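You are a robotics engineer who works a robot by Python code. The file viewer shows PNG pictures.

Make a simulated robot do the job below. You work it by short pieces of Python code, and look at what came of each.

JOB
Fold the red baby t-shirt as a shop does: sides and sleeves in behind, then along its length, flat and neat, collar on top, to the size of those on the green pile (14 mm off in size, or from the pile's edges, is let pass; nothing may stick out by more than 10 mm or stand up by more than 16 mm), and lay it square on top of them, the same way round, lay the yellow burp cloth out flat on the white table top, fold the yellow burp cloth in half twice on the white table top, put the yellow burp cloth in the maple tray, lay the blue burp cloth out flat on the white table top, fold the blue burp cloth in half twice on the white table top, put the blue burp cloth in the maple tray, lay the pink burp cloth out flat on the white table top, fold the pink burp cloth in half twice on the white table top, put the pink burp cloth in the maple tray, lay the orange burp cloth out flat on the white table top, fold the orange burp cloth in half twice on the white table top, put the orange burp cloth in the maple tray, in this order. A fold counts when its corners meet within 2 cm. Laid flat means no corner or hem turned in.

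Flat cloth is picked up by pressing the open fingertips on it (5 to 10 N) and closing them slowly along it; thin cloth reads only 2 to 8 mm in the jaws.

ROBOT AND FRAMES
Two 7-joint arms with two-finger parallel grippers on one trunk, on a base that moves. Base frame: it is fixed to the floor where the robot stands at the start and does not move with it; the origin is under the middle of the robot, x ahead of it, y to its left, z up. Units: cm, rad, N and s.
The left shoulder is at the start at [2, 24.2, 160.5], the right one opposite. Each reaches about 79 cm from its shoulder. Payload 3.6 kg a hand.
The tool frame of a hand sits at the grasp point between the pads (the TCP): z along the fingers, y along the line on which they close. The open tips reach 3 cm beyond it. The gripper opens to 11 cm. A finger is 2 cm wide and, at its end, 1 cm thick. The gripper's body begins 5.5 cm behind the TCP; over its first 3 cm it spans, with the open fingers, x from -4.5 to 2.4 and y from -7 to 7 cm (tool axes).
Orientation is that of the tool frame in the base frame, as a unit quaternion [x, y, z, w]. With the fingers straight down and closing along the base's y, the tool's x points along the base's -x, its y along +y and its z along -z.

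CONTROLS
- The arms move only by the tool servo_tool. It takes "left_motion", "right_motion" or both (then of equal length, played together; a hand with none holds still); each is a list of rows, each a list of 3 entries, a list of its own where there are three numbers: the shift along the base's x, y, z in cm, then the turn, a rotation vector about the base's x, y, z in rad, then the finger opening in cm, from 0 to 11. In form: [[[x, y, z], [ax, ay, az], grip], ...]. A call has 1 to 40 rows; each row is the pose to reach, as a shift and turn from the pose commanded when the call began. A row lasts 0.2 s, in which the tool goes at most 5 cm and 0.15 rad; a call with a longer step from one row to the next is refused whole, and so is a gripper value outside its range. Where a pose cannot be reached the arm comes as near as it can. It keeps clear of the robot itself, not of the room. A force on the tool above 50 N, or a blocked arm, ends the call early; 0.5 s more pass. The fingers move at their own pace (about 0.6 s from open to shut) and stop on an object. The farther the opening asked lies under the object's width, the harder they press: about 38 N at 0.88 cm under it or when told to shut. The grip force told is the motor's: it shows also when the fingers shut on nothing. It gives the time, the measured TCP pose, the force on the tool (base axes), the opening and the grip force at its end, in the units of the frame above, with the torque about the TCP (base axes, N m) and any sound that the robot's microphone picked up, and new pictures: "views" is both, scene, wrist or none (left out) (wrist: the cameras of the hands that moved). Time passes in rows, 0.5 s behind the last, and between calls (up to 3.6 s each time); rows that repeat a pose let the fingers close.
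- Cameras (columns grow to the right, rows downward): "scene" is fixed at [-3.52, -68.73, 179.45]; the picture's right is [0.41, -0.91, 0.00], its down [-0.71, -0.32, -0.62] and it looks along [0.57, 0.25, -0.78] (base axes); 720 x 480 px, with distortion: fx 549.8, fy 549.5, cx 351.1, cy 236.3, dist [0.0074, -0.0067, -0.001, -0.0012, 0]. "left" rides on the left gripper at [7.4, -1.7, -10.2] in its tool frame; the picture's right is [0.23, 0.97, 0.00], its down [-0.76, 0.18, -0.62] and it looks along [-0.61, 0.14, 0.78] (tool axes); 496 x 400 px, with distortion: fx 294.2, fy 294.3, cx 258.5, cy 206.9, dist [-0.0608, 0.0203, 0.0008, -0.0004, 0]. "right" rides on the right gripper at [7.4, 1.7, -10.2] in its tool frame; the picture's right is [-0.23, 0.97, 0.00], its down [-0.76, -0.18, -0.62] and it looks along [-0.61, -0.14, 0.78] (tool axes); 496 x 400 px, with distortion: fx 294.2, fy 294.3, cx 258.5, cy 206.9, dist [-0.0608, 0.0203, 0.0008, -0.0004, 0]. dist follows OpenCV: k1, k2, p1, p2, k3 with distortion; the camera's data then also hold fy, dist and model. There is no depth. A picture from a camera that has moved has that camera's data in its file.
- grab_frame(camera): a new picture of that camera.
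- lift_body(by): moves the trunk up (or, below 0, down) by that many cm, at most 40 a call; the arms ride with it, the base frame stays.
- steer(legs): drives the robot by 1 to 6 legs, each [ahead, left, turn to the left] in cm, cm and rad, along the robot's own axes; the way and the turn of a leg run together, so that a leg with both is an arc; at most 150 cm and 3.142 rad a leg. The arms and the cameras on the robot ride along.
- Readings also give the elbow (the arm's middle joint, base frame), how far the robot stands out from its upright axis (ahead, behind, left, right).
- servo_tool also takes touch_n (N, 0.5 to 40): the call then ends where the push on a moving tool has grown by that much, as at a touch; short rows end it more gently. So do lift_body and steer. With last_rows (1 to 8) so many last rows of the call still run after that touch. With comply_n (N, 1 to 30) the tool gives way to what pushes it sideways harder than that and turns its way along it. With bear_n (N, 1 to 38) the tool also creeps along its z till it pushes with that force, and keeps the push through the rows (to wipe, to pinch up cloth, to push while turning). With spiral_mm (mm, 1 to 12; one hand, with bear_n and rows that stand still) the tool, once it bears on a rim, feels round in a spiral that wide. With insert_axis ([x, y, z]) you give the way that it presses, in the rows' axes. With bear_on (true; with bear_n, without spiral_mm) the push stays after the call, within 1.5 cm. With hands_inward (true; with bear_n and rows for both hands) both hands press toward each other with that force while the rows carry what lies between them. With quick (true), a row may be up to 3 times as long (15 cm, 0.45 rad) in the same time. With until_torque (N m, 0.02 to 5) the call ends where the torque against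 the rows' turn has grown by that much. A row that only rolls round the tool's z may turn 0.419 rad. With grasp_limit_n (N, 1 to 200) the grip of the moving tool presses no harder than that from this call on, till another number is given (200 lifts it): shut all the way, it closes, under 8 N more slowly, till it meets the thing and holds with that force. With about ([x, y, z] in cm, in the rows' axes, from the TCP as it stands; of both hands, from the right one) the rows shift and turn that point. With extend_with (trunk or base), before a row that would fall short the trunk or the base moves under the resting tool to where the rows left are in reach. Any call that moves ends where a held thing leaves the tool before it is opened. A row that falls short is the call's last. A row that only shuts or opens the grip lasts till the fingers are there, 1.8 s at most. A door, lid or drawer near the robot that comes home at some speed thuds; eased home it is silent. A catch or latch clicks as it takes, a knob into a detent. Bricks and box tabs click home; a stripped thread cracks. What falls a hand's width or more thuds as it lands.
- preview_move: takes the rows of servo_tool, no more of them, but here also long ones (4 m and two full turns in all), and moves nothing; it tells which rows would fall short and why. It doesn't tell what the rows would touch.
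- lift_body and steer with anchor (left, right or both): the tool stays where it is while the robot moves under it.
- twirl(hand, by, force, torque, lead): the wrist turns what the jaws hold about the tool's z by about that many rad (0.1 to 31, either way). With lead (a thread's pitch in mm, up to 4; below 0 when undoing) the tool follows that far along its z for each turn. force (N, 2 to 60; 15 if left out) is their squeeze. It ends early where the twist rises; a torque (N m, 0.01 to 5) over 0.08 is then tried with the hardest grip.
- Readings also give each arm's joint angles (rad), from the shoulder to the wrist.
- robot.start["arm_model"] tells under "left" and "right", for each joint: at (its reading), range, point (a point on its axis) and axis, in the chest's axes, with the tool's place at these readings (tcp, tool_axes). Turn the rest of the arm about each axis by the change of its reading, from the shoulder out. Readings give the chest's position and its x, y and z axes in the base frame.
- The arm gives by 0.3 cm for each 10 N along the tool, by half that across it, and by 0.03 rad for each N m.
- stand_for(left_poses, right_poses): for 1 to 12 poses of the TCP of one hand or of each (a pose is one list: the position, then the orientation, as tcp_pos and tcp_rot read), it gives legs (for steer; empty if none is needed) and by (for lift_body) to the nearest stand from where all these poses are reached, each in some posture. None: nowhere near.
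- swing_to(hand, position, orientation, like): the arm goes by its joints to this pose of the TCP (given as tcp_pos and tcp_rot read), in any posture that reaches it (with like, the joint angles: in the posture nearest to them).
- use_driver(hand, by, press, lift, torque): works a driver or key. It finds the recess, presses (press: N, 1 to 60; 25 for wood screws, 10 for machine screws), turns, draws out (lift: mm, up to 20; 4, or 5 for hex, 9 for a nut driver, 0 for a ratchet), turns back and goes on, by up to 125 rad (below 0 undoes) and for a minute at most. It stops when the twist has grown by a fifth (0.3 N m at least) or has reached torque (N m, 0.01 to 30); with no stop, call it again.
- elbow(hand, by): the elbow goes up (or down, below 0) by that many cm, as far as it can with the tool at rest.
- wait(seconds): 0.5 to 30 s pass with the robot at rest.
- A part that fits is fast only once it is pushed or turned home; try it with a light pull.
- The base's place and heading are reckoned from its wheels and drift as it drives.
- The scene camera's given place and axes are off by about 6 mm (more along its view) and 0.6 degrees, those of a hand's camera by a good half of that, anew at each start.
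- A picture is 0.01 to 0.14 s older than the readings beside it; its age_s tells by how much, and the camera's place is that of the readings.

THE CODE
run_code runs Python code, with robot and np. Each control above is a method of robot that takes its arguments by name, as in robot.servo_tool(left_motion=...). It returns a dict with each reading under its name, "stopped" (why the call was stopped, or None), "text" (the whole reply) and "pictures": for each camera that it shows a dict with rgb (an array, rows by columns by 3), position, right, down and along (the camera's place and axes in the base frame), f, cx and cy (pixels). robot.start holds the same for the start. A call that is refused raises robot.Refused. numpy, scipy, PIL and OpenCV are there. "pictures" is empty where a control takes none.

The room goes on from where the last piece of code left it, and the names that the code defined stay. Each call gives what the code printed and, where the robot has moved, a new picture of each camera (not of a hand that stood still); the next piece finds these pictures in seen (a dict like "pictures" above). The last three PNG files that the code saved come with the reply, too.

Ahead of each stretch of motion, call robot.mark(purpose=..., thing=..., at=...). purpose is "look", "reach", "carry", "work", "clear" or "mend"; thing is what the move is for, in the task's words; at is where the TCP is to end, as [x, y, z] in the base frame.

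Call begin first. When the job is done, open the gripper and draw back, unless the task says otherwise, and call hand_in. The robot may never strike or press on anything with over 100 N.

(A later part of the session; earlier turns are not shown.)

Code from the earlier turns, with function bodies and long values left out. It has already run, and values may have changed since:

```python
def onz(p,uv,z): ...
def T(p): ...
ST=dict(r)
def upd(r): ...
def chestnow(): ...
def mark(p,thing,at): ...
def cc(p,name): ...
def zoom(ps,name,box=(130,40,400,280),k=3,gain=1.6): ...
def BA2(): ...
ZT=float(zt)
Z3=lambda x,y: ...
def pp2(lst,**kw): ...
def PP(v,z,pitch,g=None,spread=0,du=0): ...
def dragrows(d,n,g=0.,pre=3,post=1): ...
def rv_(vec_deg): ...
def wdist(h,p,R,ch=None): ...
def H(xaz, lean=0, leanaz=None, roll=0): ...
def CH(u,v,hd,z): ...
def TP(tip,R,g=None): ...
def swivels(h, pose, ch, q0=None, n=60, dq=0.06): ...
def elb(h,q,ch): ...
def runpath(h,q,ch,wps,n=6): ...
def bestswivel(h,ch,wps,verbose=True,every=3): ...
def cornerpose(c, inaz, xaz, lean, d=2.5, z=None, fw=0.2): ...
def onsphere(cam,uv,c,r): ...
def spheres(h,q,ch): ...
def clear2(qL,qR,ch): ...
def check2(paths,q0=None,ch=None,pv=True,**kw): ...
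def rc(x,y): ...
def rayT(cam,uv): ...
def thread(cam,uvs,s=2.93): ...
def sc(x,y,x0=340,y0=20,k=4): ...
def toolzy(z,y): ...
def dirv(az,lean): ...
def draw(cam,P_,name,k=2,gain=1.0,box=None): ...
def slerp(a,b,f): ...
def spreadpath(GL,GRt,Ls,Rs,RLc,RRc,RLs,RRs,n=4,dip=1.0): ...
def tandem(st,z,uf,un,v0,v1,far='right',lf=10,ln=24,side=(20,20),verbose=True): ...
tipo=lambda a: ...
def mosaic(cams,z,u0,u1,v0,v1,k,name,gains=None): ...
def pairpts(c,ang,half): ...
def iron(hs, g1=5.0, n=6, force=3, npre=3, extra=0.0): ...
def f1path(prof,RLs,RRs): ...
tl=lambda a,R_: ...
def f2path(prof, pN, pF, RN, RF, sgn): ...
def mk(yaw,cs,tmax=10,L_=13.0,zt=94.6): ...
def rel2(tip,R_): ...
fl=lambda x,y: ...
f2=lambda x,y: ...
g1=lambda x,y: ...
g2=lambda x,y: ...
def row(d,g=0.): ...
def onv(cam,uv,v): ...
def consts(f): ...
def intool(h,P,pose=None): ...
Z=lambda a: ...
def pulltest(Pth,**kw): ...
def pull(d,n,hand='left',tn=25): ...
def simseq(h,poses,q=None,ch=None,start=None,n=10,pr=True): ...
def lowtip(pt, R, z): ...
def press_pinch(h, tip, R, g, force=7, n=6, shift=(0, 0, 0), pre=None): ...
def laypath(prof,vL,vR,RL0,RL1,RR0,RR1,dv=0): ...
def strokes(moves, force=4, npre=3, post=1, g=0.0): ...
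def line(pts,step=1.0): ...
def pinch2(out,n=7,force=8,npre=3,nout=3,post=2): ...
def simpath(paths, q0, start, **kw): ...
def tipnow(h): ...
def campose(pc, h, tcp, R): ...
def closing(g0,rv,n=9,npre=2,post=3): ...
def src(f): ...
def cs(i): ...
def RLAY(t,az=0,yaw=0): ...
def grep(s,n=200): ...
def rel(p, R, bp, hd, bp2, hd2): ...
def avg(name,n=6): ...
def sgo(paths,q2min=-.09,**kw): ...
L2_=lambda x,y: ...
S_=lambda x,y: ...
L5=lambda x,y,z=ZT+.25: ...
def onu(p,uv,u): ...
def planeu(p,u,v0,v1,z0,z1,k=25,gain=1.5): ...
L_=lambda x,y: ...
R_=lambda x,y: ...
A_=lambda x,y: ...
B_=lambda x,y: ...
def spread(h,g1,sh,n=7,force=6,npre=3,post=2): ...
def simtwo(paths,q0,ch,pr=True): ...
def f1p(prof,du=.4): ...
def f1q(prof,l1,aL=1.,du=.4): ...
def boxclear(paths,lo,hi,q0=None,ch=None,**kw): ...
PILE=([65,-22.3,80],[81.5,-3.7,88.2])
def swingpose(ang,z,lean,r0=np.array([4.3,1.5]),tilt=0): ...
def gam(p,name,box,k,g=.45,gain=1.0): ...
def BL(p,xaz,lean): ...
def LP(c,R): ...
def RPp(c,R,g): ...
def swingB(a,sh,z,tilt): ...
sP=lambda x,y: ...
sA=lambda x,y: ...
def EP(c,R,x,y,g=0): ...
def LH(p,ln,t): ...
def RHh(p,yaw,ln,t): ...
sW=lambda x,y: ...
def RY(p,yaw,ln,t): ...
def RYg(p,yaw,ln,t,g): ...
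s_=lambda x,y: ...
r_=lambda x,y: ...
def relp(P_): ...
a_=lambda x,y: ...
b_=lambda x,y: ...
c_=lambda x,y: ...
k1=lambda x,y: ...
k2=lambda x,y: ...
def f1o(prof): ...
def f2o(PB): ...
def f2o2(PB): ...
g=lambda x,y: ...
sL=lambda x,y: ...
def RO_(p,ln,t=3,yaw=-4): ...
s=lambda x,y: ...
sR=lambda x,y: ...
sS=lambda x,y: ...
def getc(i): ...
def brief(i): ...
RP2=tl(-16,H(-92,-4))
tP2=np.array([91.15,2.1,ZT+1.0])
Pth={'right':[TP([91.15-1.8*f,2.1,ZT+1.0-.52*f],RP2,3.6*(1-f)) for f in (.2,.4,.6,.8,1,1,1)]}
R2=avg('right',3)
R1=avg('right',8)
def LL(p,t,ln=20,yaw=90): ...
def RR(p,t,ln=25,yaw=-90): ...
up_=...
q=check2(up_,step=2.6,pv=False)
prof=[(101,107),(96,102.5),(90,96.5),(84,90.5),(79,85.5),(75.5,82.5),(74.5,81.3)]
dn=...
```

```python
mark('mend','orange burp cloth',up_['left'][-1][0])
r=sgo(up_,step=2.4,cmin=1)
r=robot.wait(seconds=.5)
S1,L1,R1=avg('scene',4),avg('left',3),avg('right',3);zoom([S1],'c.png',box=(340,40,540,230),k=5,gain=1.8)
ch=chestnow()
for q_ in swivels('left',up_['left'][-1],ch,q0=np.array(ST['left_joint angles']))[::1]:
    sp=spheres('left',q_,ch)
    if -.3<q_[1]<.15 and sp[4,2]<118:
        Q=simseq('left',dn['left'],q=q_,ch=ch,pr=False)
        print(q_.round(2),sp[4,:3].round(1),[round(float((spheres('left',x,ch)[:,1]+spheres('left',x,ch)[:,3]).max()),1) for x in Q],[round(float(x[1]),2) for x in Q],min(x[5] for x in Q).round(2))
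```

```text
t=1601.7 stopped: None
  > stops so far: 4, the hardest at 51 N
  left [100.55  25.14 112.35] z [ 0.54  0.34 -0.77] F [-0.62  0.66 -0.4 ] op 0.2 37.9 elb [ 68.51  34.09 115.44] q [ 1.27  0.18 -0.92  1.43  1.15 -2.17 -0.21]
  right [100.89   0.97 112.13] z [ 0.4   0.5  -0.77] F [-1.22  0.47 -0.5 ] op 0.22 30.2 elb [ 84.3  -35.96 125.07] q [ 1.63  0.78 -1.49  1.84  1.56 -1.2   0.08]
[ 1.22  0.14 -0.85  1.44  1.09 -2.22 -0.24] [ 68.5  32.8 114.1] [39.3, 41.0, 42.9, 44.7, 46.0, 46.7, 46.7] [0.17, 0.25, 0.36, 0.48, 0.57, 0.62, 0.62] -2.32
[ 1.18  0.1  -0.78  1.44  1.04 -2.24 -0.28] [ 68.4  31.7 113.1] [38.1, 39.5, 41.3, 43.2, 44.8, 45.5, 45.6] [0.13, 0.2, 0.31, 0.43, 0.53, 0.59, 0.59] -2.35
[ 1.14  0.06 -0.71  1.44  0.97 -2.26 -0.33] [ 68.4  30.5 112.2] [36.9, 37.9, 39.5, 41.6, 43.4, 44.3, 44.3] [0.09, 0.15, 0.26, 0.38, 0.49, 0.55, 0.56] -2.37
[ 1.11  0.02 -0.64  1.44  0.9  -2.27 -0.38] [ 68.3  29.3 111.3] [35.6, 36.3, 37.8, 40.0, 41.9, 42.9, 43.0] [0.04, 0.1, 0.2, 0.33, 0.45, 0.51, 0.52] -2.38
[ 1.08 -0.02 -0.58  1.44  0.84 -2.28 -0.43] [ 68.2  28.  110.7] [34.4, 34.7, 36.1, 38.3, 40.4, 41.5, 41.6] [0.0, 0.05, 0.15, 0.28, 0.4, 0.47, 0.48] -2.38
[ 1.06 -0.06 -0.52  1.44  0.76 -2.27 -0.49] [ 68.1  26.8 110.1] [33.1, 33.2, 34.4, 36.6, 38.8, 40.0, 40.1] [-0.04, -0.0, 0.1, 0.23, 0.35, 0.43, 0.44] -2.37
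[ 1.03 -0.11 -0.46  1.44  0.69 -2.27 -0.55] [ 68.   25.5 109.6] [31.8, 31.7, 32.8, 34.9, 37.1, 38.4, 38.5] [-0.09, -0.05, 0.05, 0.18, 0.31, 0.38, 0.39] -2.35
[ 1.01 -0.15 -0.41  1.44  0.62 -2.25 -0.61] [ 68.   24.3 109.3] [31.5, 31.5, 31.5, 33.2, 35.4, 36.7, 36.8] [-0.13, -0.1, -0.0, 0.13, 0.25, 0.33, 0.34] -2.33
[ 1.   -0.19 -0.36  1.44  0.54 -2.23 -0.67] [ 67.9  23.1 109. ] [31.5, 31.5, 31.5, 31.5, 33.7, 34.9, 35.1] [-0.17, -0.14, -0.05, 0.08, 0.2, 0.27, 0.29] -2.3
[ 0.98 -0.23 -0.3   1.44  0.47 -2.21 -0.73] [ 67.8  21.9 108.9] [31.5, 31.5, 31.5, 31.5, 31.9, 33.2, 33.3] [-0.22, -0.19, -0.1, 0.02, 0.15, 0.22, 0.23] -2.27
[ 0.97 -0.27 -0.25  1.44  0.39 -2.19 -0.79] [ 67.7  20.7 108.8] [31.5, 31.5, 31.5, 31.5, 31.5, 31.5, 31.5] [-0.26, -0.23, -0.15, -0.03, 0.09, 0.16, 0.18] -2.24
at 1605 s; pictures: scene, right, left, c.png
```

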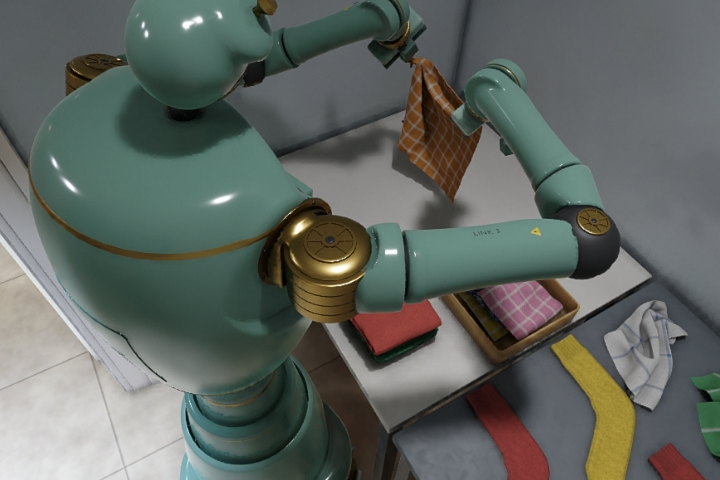

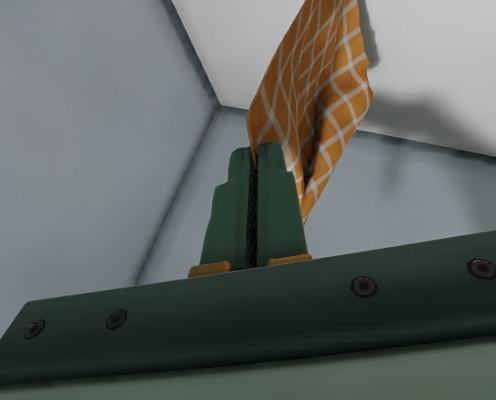

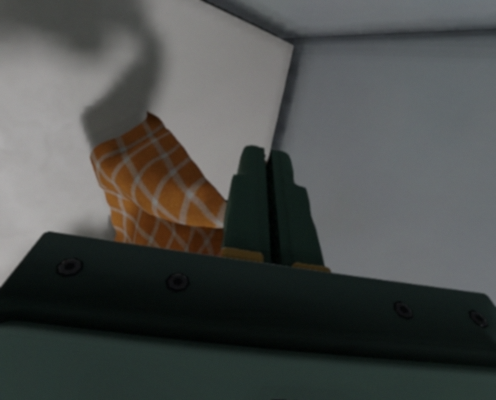

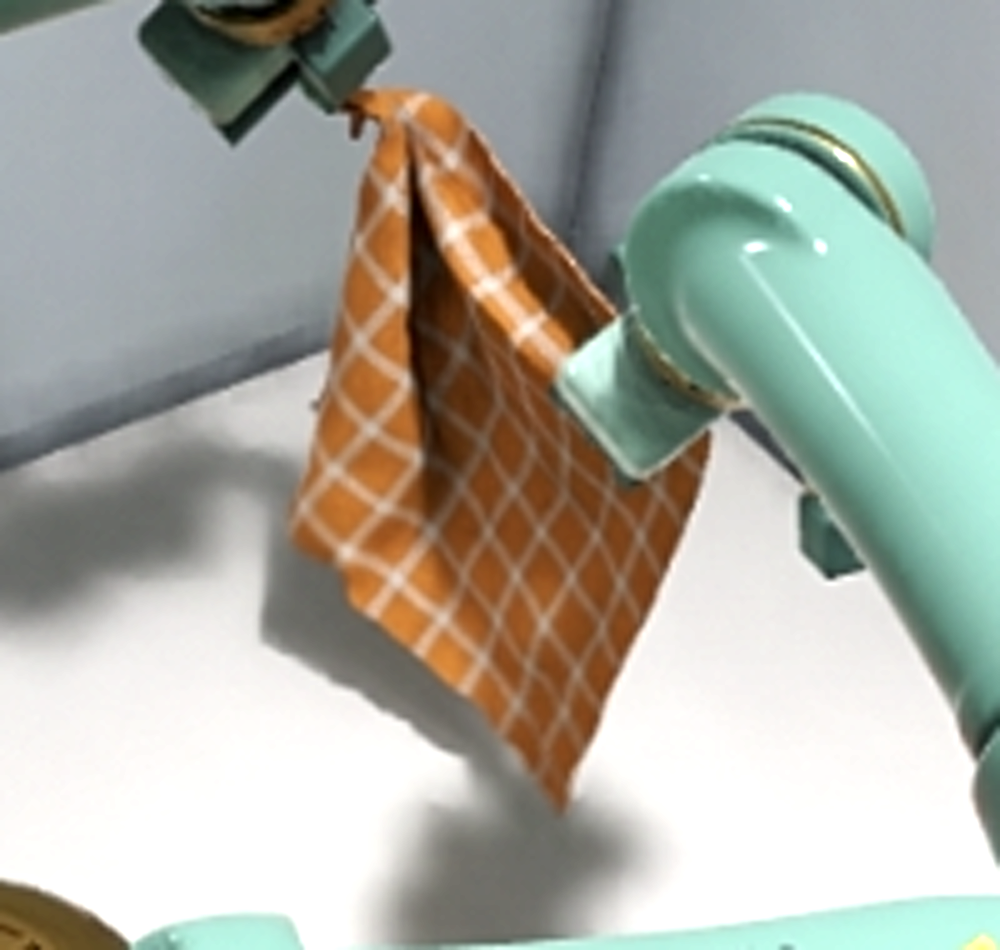

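```python
r=upd(robot.elbow(hand='left',by=-5.3));print(T(r['left_elbow']).round(1),r['left_joint angles'],r['stopped'])
prof=[(101.5,107.5),(97,104),(91.5,99),(86,93.3)]
Pth={'left':[LL([u_-.3,26.4,z_],34-i*1.5,20) for i,(u_,z_) in enumerate(prof)],'right':[RR([u_+.3,2.55,z_],27-i*.8,29-i*3) for i,(u_,z_) in enumerate(prof)]}
q=check2(Pth,step=2.2,pv=False)
mark('mend','orange burp cloth',[74,14,84])
r=sgo(Pth,step=2.2,cmin=2,q2min=-.15)
S1,L1,R1=avg('scene',4),avg('left',4),avg('right',3);zoom([S1],'c.png',box=(330,90,500,240),k=6,gain=1.8);zoom([L1,R1],'a.png',box=(0,0,496,300),k=2,gain=1.6)
```

```text
[ 68.   27.2 110.3] [1.066, -0.054, -0.525, 1.436, 0.78, -2.272, -0.489] None
  left q_end [ 0.45  0.19 -0.61  2.01  0.7  -2.31 -0.38] elb [52.6 29.9 97.4] | arm max v 35.9, elbow min z 97.4, q2min -0.05 q4min 1.44 q6 -2.40..-2.26 err 0.0
  right q_end [ 1.35  0.65 -1.74  2.21  1.06 -1.5   0.8 ] elb [ 84.3 -32.7 116.9] | arm max v 4.2, elbow min z 116.9, q2min 0.65 q4min 1.84 q6 -1.50..-1.19 err 0.0
  clearance 13.2 (11, 17) row 12
t=1609.7 stopped: None
  > stops so far: 4, the hardest at 51 N
  left [84.31 25.26 95.91] z [ 0.47  0.34 -0.81] F [0.44 0.58 0.3 ] op 0.2 38.2 elb [52.56 29.91 97.32] q [ 0.44  0.17 -0.6   2.01  0.69 -2.31 -0.39]
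  right [84.88  1.72 95.82] z [ 0.39  0.35 -0.86] F [-0.2  0.6  0.9] op 0.22 30.2 elb [ 84.39 -32.37 116.84] q [ 1.35  0.65 -1.74  2.21  1.06 -1.49  0.8 ]
at 1610 s; pictures: scene, right, left, c.png, a.png
```

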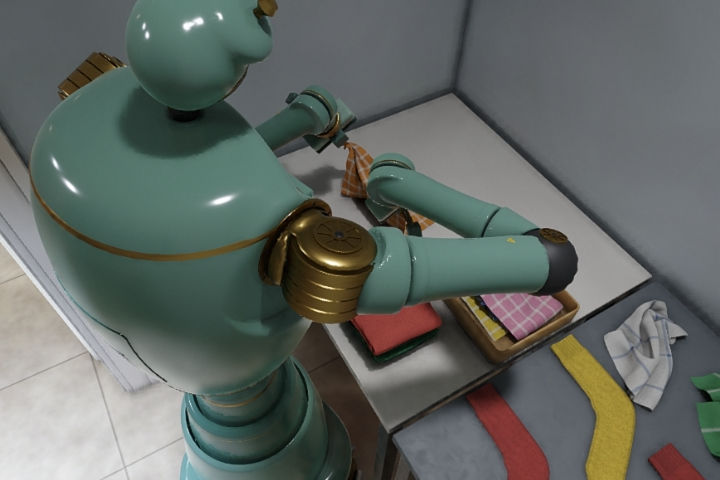

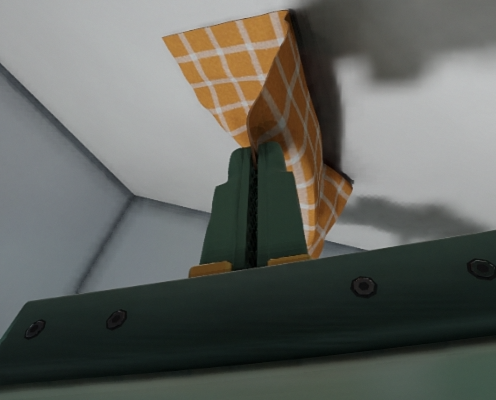

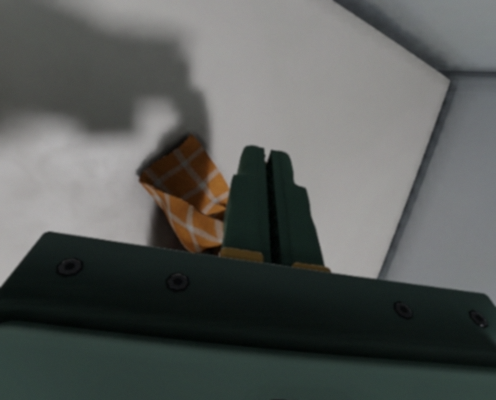

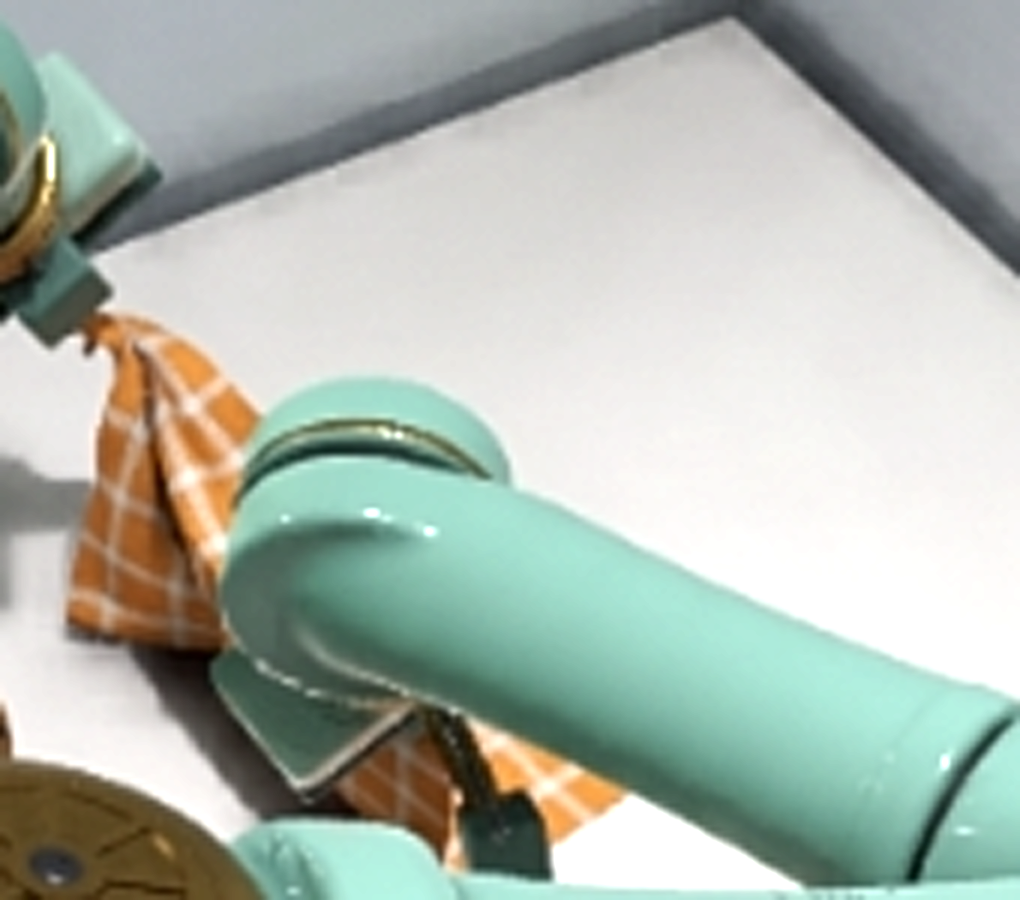

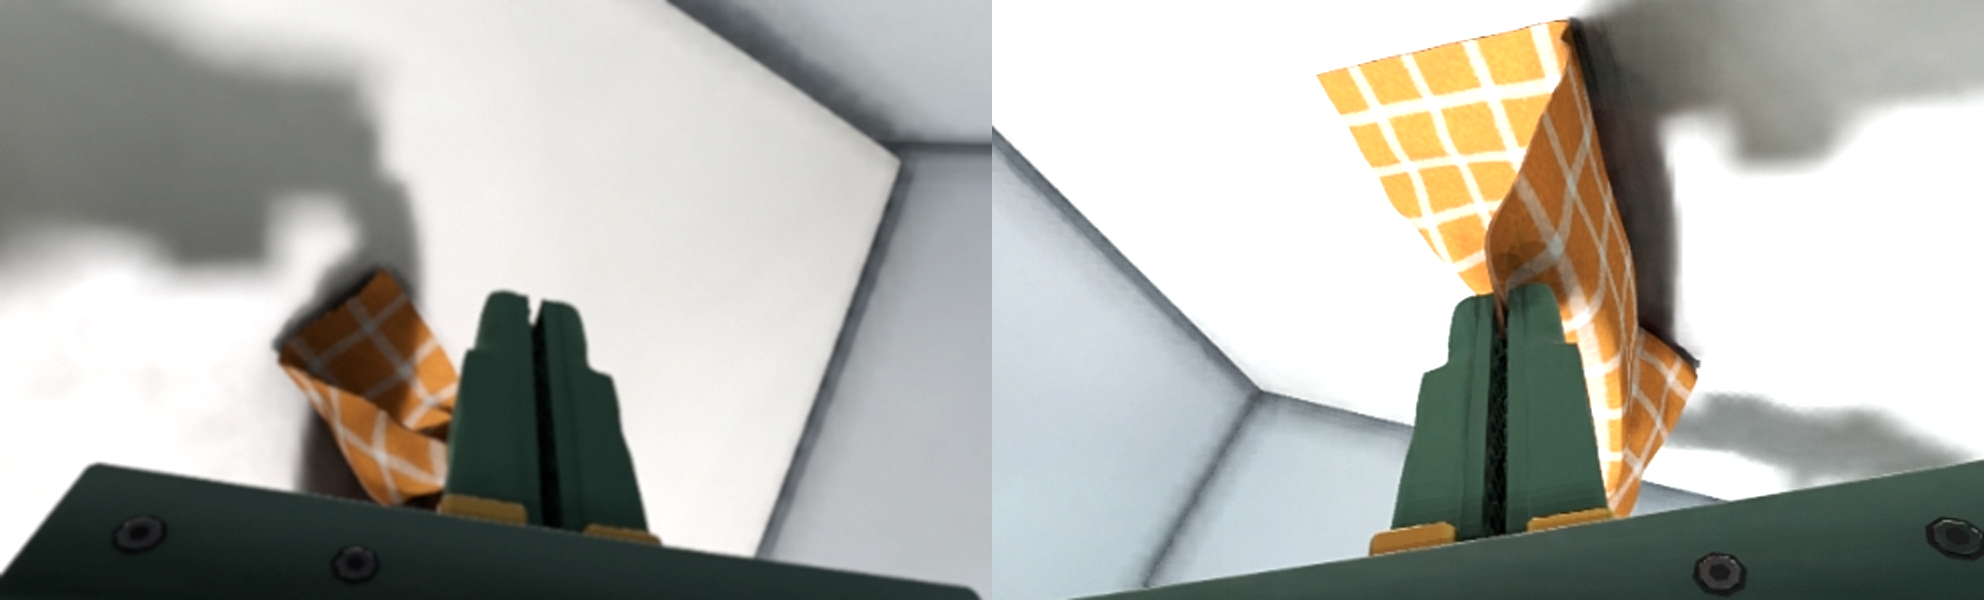

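```python
L1=avg('left',16);pl,pr,ps=cc(L1,'left'),cc(R1,'right'),cc(S1,'scene')
gam(L1,'a.png',(120,115,260,265),7,g=.5,gain=1.2);gam(R1,'b.png',(150,0,370,270),4.2,g=.7)
for n_,p_,uv in(('L corner',pl,(192,135)),('L bend',pl,(139,175)),('R corner',pr,(163,37)),('R bend',pr,(290,10)),('R sees left bend',pr,(352,185))): print(n_,T(onz(p_,uv,80.2)).round(1))
mosaic([ps,pl,pr],80.3,78,104,-2,32,19,'m.png',gains=[1.5,2.2,1.3])
```

```text
L corner [87.4 25.8 80.2]
L bend [83.1 21.9 80.2]
R corner [100.5   4.   80.2]
R bend [88.2  2.2 80.2]
R sees left bend [82.9 22.6 80.2]
at 1610 s; pictures: a.png, b.png, m.png
```

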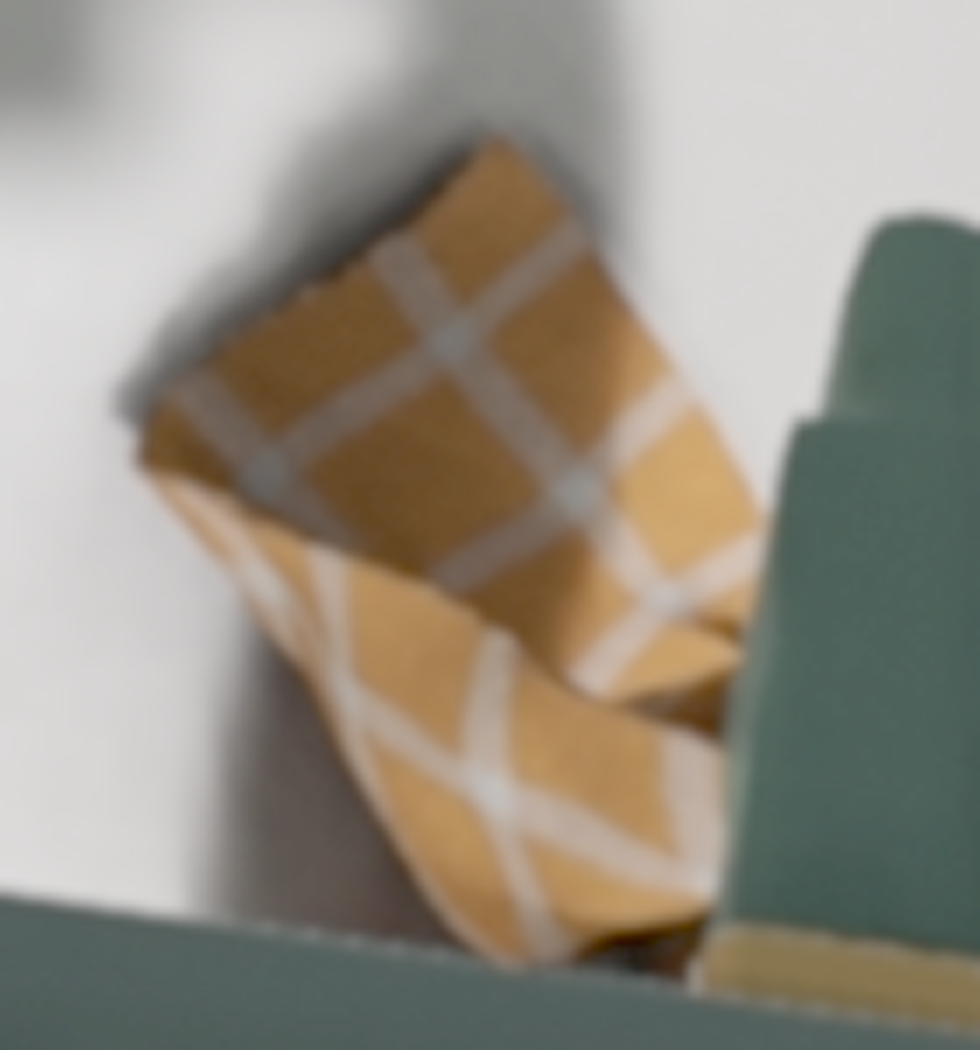

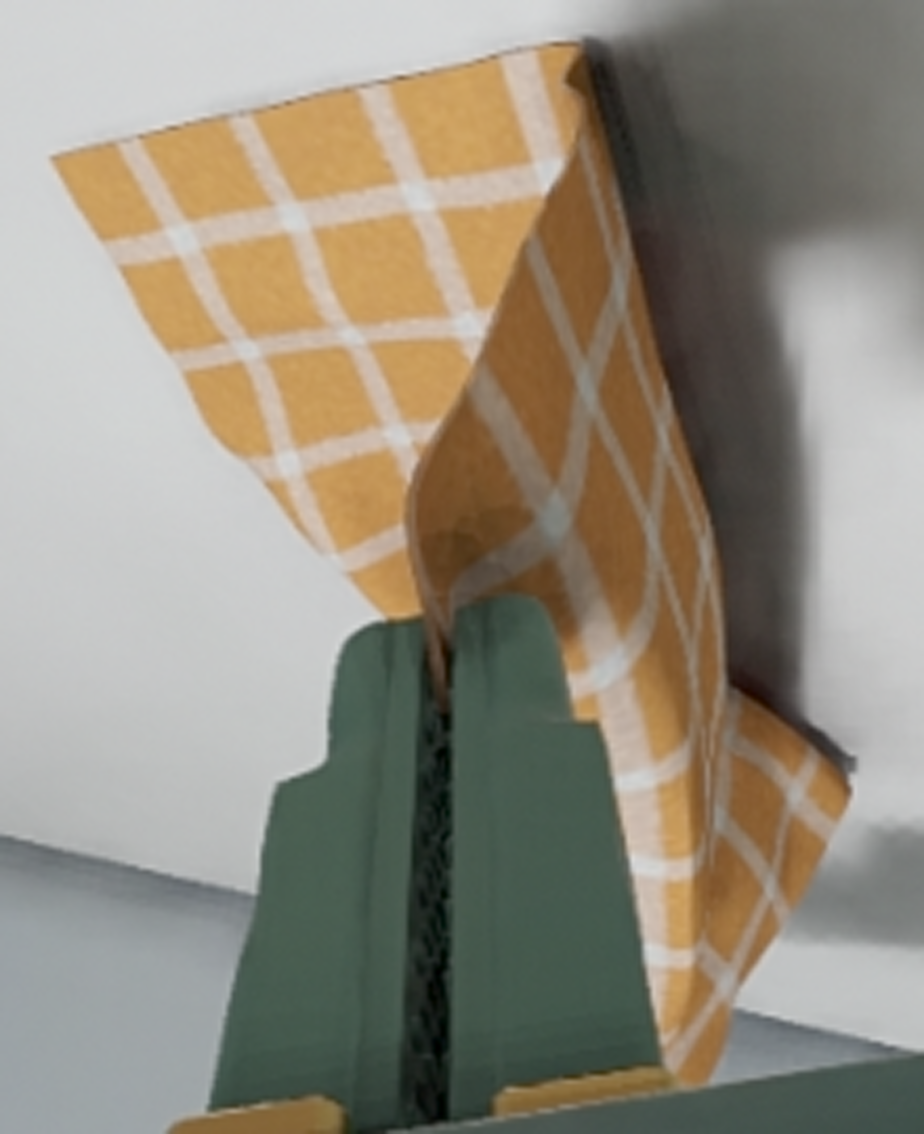

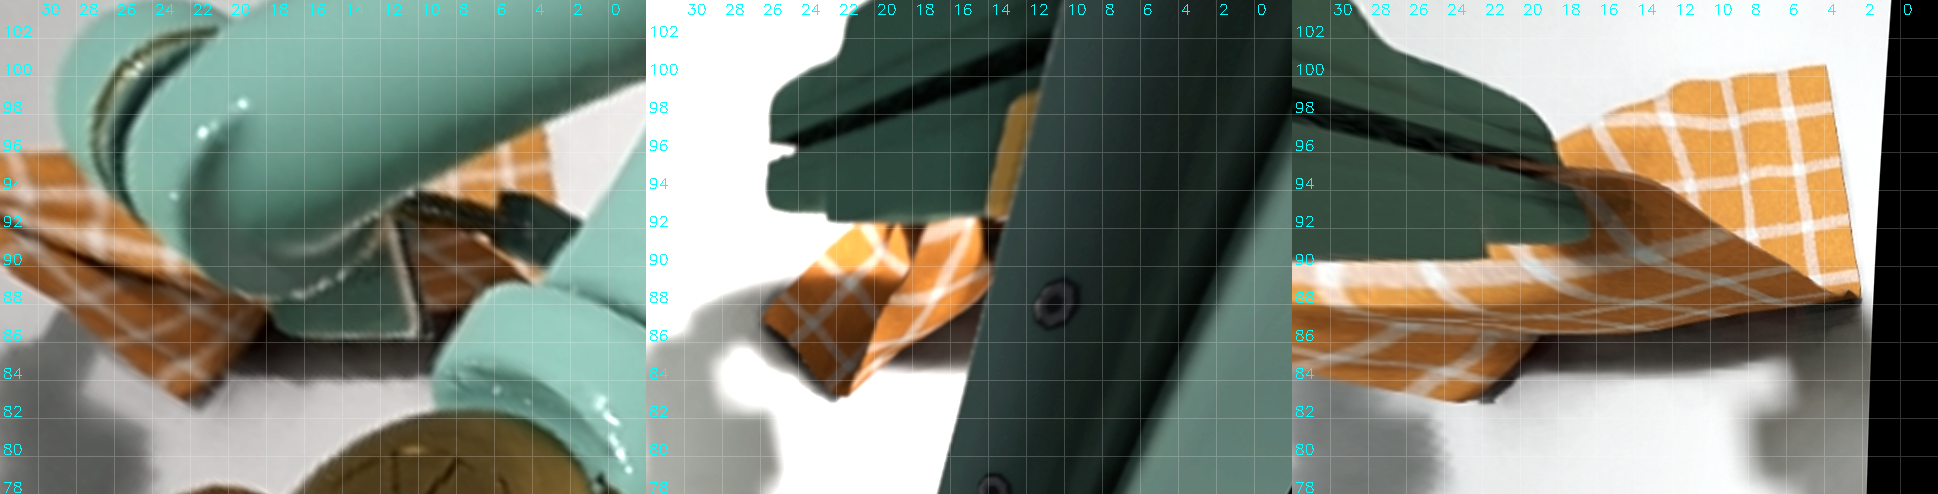

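```python
ch=chestnow()
up2={'left':[LL([85,26,99],28,17,65),LL([83.5,25.6,105],27,14,35),LL([82,25.4,110],26,10,8)],
     'right':[RR([85.5,2.3,99],18,22),RR([84,2.1,105],12,25),RR([82.5,2.0,110],6,27)]}
q=check2(up2,step=2.6,pv=False)
prof=[(80,107.5),(84.5,103.5),(90,98),(96,92),(101,87),(104,83),(105,81.3)]
dn={'left':[LL([u_-.3,25.4,z_],24+i*1,10,8) for i,(u_,z_) in enumerate(prof)],'right':[RR([u_+.3,2.0,z_],3+i*1.5,27-i*1) for i,(u_,z_) in enumerate(prof)]}
o=simtwo(dn,q,ch)
```

```text
  left q_end [ 0.68 -0.4   0.04  2.27  0.46 -2.86 -2.45] elb [ 62.3  16.  103.2] | arm max v 38.5, elbow min z 97.3, q2min -0.40 q4min 2.02 q6 -2.86..-2.34 err 10.2
  right q_end [ 1.72  0.8  -1.49  2.29  1.89 -1.42  0.64] elb [ 84.  -36.6 127.2] | arm max v 4.4, elbow min z 117.3, q2min 0.66 q4min 2.22 q6 -1.49..-1.42 err 0.0
  clearance 11.4 (19, 15) row 6
   l [ 78.5  24.9 110.2] q [ 0.57 -0.4   0.01  2.34  0.42 -2.86 -2.51] elb [ 60.  15. 101.] maxv 38.5 marg 0.00 q4min 2.28 err 9.9
   l [ 83.   24.9 106.2] q [ 0.5  -0.4  -0.1   2.14  0.73 -2.86 -2.18] elb [ 58.  14. 100.] maxv 37.7 marg 0.00 q4min 2.14 err 9.4
   l [ 88.4  24.9 100.7] q [ 0.54 -0.16 -0.27  1.9   0.73 -2.45 -2.13] elb [58. 21. 99.] maxv 31.2 marg 0.00 q4min 1.90 err 0.4
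   l [94.4 24.9 94.6] q [ 0.64 -0.02 -0.42  1.56  0.63 -1.99 -2.19] elb [ 59.  26. 100.] maxv 32.0 marg 0.27 q4min 1.56 err 0.0
   l [99.3 24.9 89.6] q [ 0.77 -0.01 -0.53  1.19  0.52 -1.61 -2.27] elb [ 62.  27. 103.] maxv 32.7 marg 0.39 q4min 1.19 err 0.0
   l [102.3  24.9  85.6] q [ 0.87 -0.06 -0.61  0.85  0.45 -1.3  -2.33] elb [ 65.  26. 105.] maxv 32.7 marg 0.35 q4min 0.85 err 0.0
   l [103.2  24.9  83.9] q [ 0.92 -0.09 -0.64  0.69  0.41 -1.14 -2.36] elb [ 66.  25. 106.] maxv 31.8 marg 0.32 q4min 0.69 err 0.0
   r [ 80.2   0.6 110.2] q [ 1.66  0.8  -1.51  2.34  1.83 -1.39  0.68] elb [ 84. -37. 126.] maxv 3.5 marg 0.17 q4min 2.30 err 0.0
   r [ 84.6   0.7 106.2] q [ 1.56  0.8  -1.54  2.2   1.73 -1.35  0.51] elb [ 84. -37. 123.] maxv 3.6 marg 0.19 q4min 2.20 err 0.0
   r [ 90.    0.7 100.7] q [ 1.44  0.77 -1.55  1.99  1.63 -1.26  0.3 ] elb [ 84. -36. 120.] maxv 3.6 marg 0.33 q4min 1.99 err 0.0
   r [95.9  0.8 94.7] q [ 1.33  0.69 -1.55  1.69  1.59 -1.15  0.04] elb [ 84. -34. 117.] maxv 3.6 marg 0.55 q4min 1.69 err 0.0
   r [100.9   0.8  89.7] q [ 1.26  0.58 -1.54  1.39  1.59 -1.05 -0.2 ] elb [ 84. -31. 115.] maxv 3.6 marg 0.85 q4min 1.39 err 0.0
   r [103.8   0.9  85.7] q [ 1.2   0.48 -1.52  1.15  1.6  -0.98 -0.38] elb [ 84. -28. 113.] maxv 3.6 marg 0.88 q4min 1.15 err 0.0
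   r [104.7   0.9  84. ] q [ 1.18  0.43 -1.52  1.06  1.57 -0.94 -0.43] elb [ 83. -26. 112.] maxv 3.6 marg 0.83 q4min 1.06 err 0.0
   clear [np.float64(16.4), np.float64(15.1), np.float64(13.9), np.float64(13.7), np.float64(13.5), np.float64(13.3), np.float64(13.1)]
at 1610 s; pictures: none, as the robot has not moved
```

```python
def mv(q_): 
    sp=spheres('left',q_,ch);return float((sp[:,1]+sp[:,3]).max())
qn=np.array(ST['left_joint angles'])
for yaw,t,ln in((15,50,5),(15,62,5),(20,50,-10),(15,70,0)):
    P_=LL([80,25.4,107.5],t,ln,yaw)
    try:
        q1=simseq('left',[LL([86,26,99],(28+t)/2,12,55),P_],q=qn,ch=ch,pr=False)[-1]
        print(yaw,t,ln,'direct',q1.round(2),round(mv(q1),1))
        for q_ in swivels('left',P_,ch,q0=q1)[::3]:
            if -.15<q_[1] and mv(q_)<42: print('    ',q_.round(2),spheres('left',q_,ch)[4,:3].round(0),round(mv(q_),1))
    except Exception as e: print(yaw,t,ln,e)
print(ch[0],[ (j['range']) for j in robot.start['arm_model']['left']['joints']] if 'joints' in robot.start['arm_model']['left'] else robot.start['arm_model']['left'].keys())
```

```text
15 50 5 direct [ 0.65  0.67 -0.69  2.51  1.14 -2.21 -1.28] 49.9
15 62 5 direct [ 0.64  0.86 -0.9   2.51  0.65 -1.82 -1.29] 53.3
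20 50 -10 direct [ 0.54  0.85 -0.49  2.51  1.21 -1.66 -1.57] 53.2
15 70 0 direct [ 0.61  1.03 -1.    2.51  0.3  -1.43 -1.29] 55.6
[ 46.43  -1.49 125.69] dict_keys(['at', 'range', 'point', 'axis', 'slides', 'tcp', 'tool_axes'])
at 1610 s; pictures: none, as the robot has not moved
```

```python
def mk(prof,yaw=5,ln=8):
    return {'left':[LL([u_-.3,25.4,z_+dz],t,ln,yaw) for u_,z_,t,tr,lr,dz in prof],'right':[RR([u_+.3,2.0,z_],tr,lr) for u_,z_,t,tr,lr,dz in prof]}
up2={'left':[LL([93,26,99],32,17,65),LL([101,25.6,105],38,12,35),LL([109,25.4,109.5],44,8,5)],
     'right':[RR([93.5,2.3,99],25,22),RR([101.5,2.1,105],30,25),RR([109.5,2.0,109.5],35,27)]}
q=check2(up2,step=2.6,pv=False)
prof=[(108.5,107,44,35,27,0),(104,103,44,33,26,0),(98,97.5,45,30,25,0),(92,91.5,46,28,24,0),(87,86.5,47,26,22,.3),(83.5,83.3,48,25,20,.6),(82.5,81.6,48,24,20,1.2)]
dn=mk(prof)
o=simtwo(dn,q,ch)
```

```text
left q_end [ 1.29  0.16 -0.9   1.21  0.96 -1.6  -2.05] elb [ 68.8  33.6 116. ] | arm max v 40.4, elbow min z 97.6, q2min 0.16 q4min 1.21 q6 -2.32..-1.60 err 0.0
  right q_end [ 1.62  0.7  -1.51  1.61  1.45 -1.11 -0.1 ] elb [ 85.1 -33.7 124.6] | arm max v 4.4, elbow min z 117.4, q2min 0.66 q4min 1.61 q6 -1.47..-1.11 err 0.0
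  clearance 13.1 (11, 17) row 0
   l [106.1  25.  109.1] q [ 1.24  0.19 -0.92  1.26  0.93 -1.57 -2.03] elb [ 68.  34. 114.] maxv 40.1 marg 0.57 q4min 1.22 err 0.0
   l [101.6  25.  105.1] q [ 1.1   0.3  -0.94  1.5   0.89 -1.63 -1.93] elb [ 65.  37. 111.] maxv 42.6 marg 0.60 q4min 1.29 err 0.0
   l [95.6 25.  99.6] q [ 0.91  0.43 -0.98  1.75  0.78 -1.61 -1.82] elb [ 60.  39. 107.] maxv 45.1 marg 0.71 q4min 1.53 err 0.0
   l [89.6 25.  93.6] q [ 0.72  0.55 -1.04  1.9   0.59 -1.51 -1.73] elb [ 54.  41. 104.] maxv 46.9 marg 0.61 q4min 1.77 err 0.0
   l [84.5 25.  88.8] q [ 0.57  0.63 -1.09  1.97  0.39 -1.41 -1.66] elb [ 49.  42. 102.] maxv 47.8 marg 0.54 q4min 1.91 err 0.0
   l [81.  25.  85.9] q [ 0.47  0.68 -1.13  2.    0.23 -1.34 -1.6 ] elb [ 46.  42. 102.] maxv 48.3 marg 0.51 q4min 1.98 err 0.0
   l [80.  25.  84.8] q [ 0.44  0.69 -1.14  2.    0.18 -1.31 -1.58] elb [ 45.  42. 102.] maxv 48.3 marg 0.51 q4min 2.00 err 0.0
   r [107.3   0.6 109.2] q [ 1.57  0.71 -1.52  1.64  1.37 -1.08 -0.07] elb [ 85. -34. 123.] maxv 3.5 marg 0.87 q4min 1.61 err 0.0
   r [102.8   0.7 105.3] q [ 1.51  0.75 -1.56  1.8   1.25 -1.11  0.12] elb [ 84. -35. 122.] maxv 3.6 marg 0.72 q4min 1.66 err 0.0
   r [96.9  0.7 99.9] q [ 1.4   0.76 -1.6   1.95  1.1  -1.17  0.33] elb [ 84. -36. 119.] maxv 3.6 marg 0.56 q4min 1.81 err 0.0
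   r [91.   0.8 93.9] q [ 1.26  0.73 -1.66  2.05  0.91 -1.23  0.52] elb [ 83. -35. 115.] maxv 3.6 marg 0.47 q4min 1.96 err 0.0
   r [86.1  0.9 89. ] q [ 1.13  0.68 -1.7   2.07  0.79 -1.32  0.67] elb [ 82. -34. 112.] maxv 3.6 marg 0.44 q4min 2.05 err 0.0
   r [82.6  1.  85.9] q [ 1.04  0.63 -1.74  2.07  0.72 -1.4   0.76] elb [ 81. -33. 109.] maxv 3.7 marg 0.44 q4min 2.07 err 0.0
   r [81.7  1.  84.2] q [ 1.01  0.61 -1.75  2.04  0.68 -1.37  0.77] elb [ 80. -33. 109.] maxv 3.7 marg 0.45 q4min 2.04 err 0.0
   clear [np.float64(14.6), np.float64(14.4), np.float64(14.2), np.float64(14.0), np.float64(13.7), np.float64(13.3), np.float64(13.3)]
at 1610 s; pictures: none, as the robot has not moved
```

```python
mark('mend','orange burp cloth',up2['left'][-1][0])
r=sgo(up2,step=2.5,cmin=2)
r=upd(robot.elbow(hand='left',by=-5.8));print(T(r['left_elbow']).round(1),r['left_joint angles'],r['stopped'])
S1,L1,R1=avg('scene',4),avg('left',4),avg('right',3);zoom([S1],'c.png',box=(370,30,550,210),k=5.5,gain=1.8);zoom([L1,R1],'a.png',box=(0,0,496,300),k=2,gain=1.7)
```

```text
t=1613.1 stopped: None
  > stops so far: 4, the hardest at 51 N
  left [106.85  24.83 111.61] z [ 0.69  0.14 -0.72] F [ 0.79 -1.91  0.1 ] op 0.2 38.5 elb [ 68.62  33.55 115.67] q [ 1.28  0.16 -0.89  1.23  0.96 -1.61 -2.05]
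  right [108.22   0.38 111.93] z [ 0.52  0.45 -0.73] F [-0.25  1.68 -0.1 ] op 0.22 30.4 elb [ 84.95 -33.92 124.57] q [ 1.61  0.71 -1.49  1.61  1.44 -1.11 -0.11]
[ 68.9  27.  111.4] [1.101, -0.073, -0.429, 1.229, 0.632, -1.744, -2.306] None
at 1615 s; pictures: scene, right, left, c.png, a.png
```

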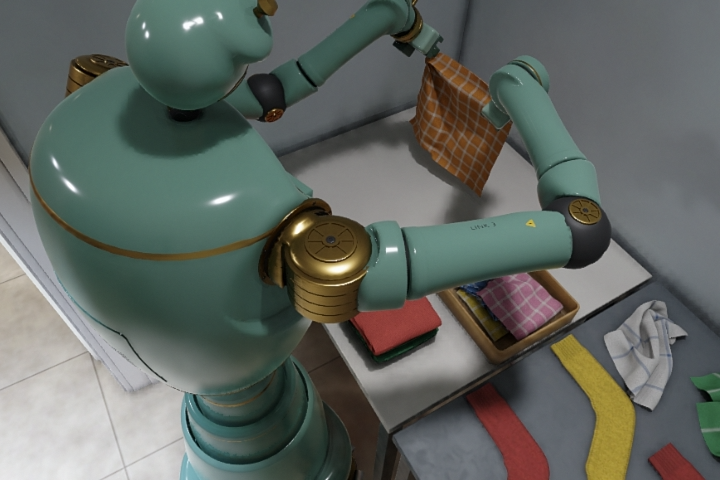

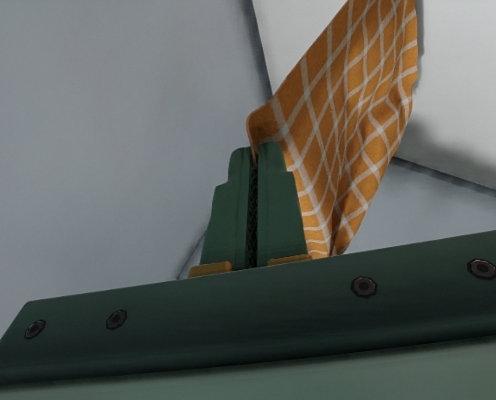

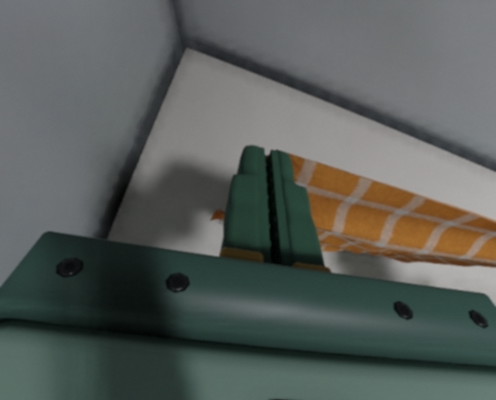

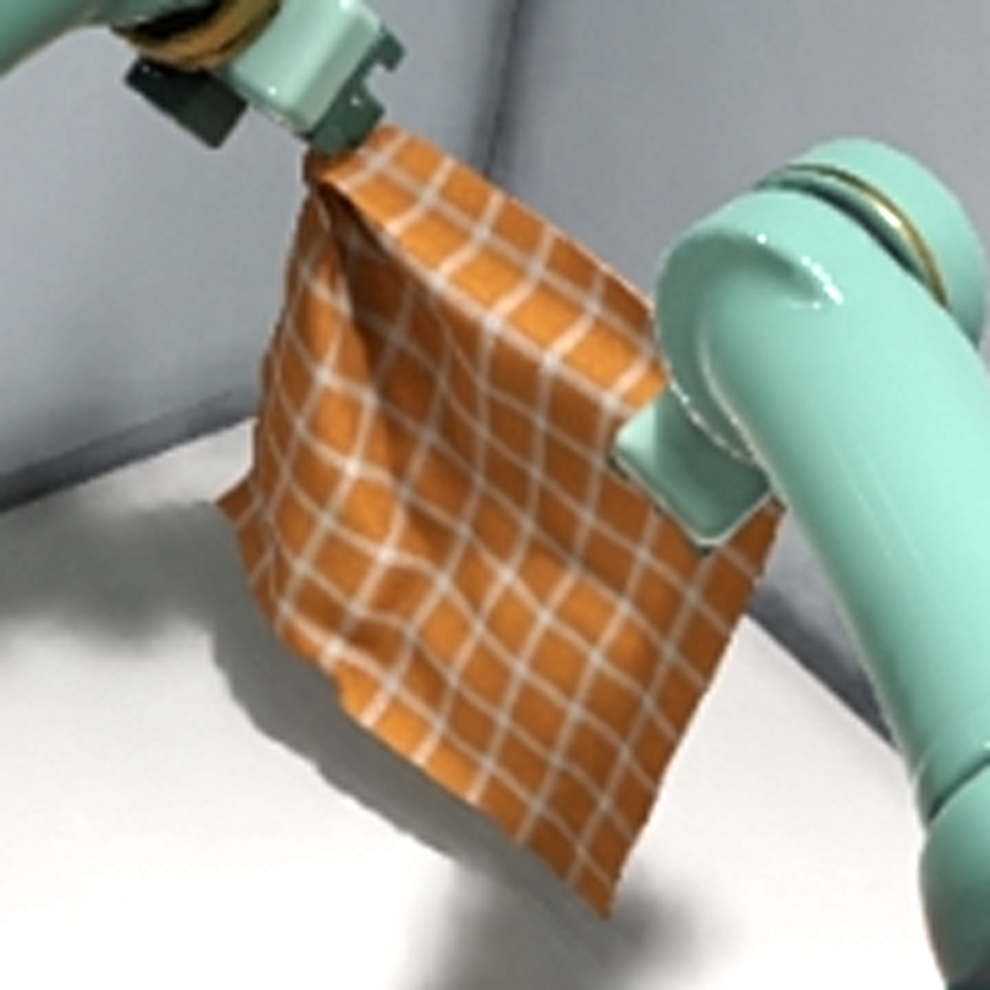

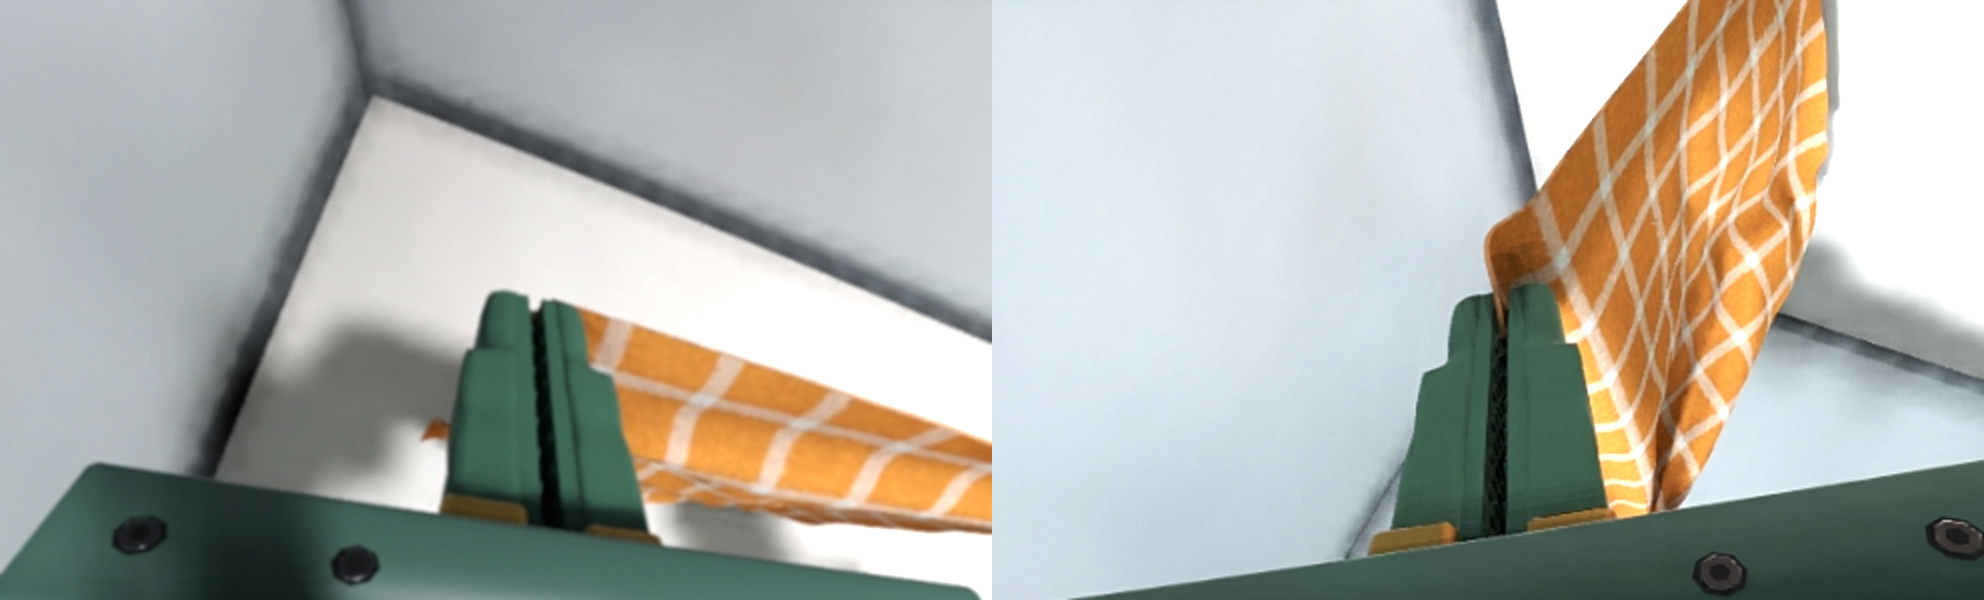

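```python
prof=[(108.5,107,45,35,27,0),(104,103.3,47,34,26,0),(98,98,50,33,25,0),(92,92.3,53,33,24,0),(86,87,56,33,22,.5),(83,84.3,58,33,20,1.0)]
Pth=mk(prof);q=check2(Pth,step=2.3,pv=False)
mark('mend','orange burp cloth',[81,14,86])
r=sgo(Pth,step=2.3,cmin=2,q2min=-.15)
S1,L1,R1=avg('scene',4),avg('left',6),avg('right',4);zoom([S1],'c.png',box=(320,100,500,250),k=5.5,gain=1.7);zoom([L1,R1],'a.png',box=(0,0,496,300),k=2,gain=1.6)
```

```text
left q_end [-0.01  0.43 -0.6   2.03 -0.09 -1.01 -2.08] elb [37.3 33.  96.4] | arm max v 39.0, elbow min z 96.0, q2min -0.07 q4min 1.23 q6 -1.72..-1.01 err 0.0
  right q_end [ 0.99  0.6  -1.75  2.12  0.58 -1.56  0.85] elb [ 79.9 -32.6 108. ] | arm max v 3.7, elbow min z 108.0, q2min 0.60 q4min 1.61 q6 -1.56..-1.09 err 0.0
  clearance 13.3 (19, 19) row 18
t=1619.0 stopped: None
  > stops so far: 4, the hardest at 51 N
  left [80.13 25.04 86.74] z [ 0.84  0.14 -0.52] F [-0.09 -1.06  0.6 ] op 0.2 38.5 elb [36.99 32.95 96.37] q [-0.02  0.43 -0.59  2.02 -0.1  -0.99 -2.09]
  right [81.64  1.13 86.45] z [ 0.51  0.35 -0.79] F [-0.19  1.1  -0.2 ] op 0.22 30.4 elb [ 79.62 -32.76 107.48] q [ 0.96  0.61 -1.73  2.11  0.56 -1.55  0.84]
at 1619 s; pictures: scene, right, left, c.png, a.png
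```

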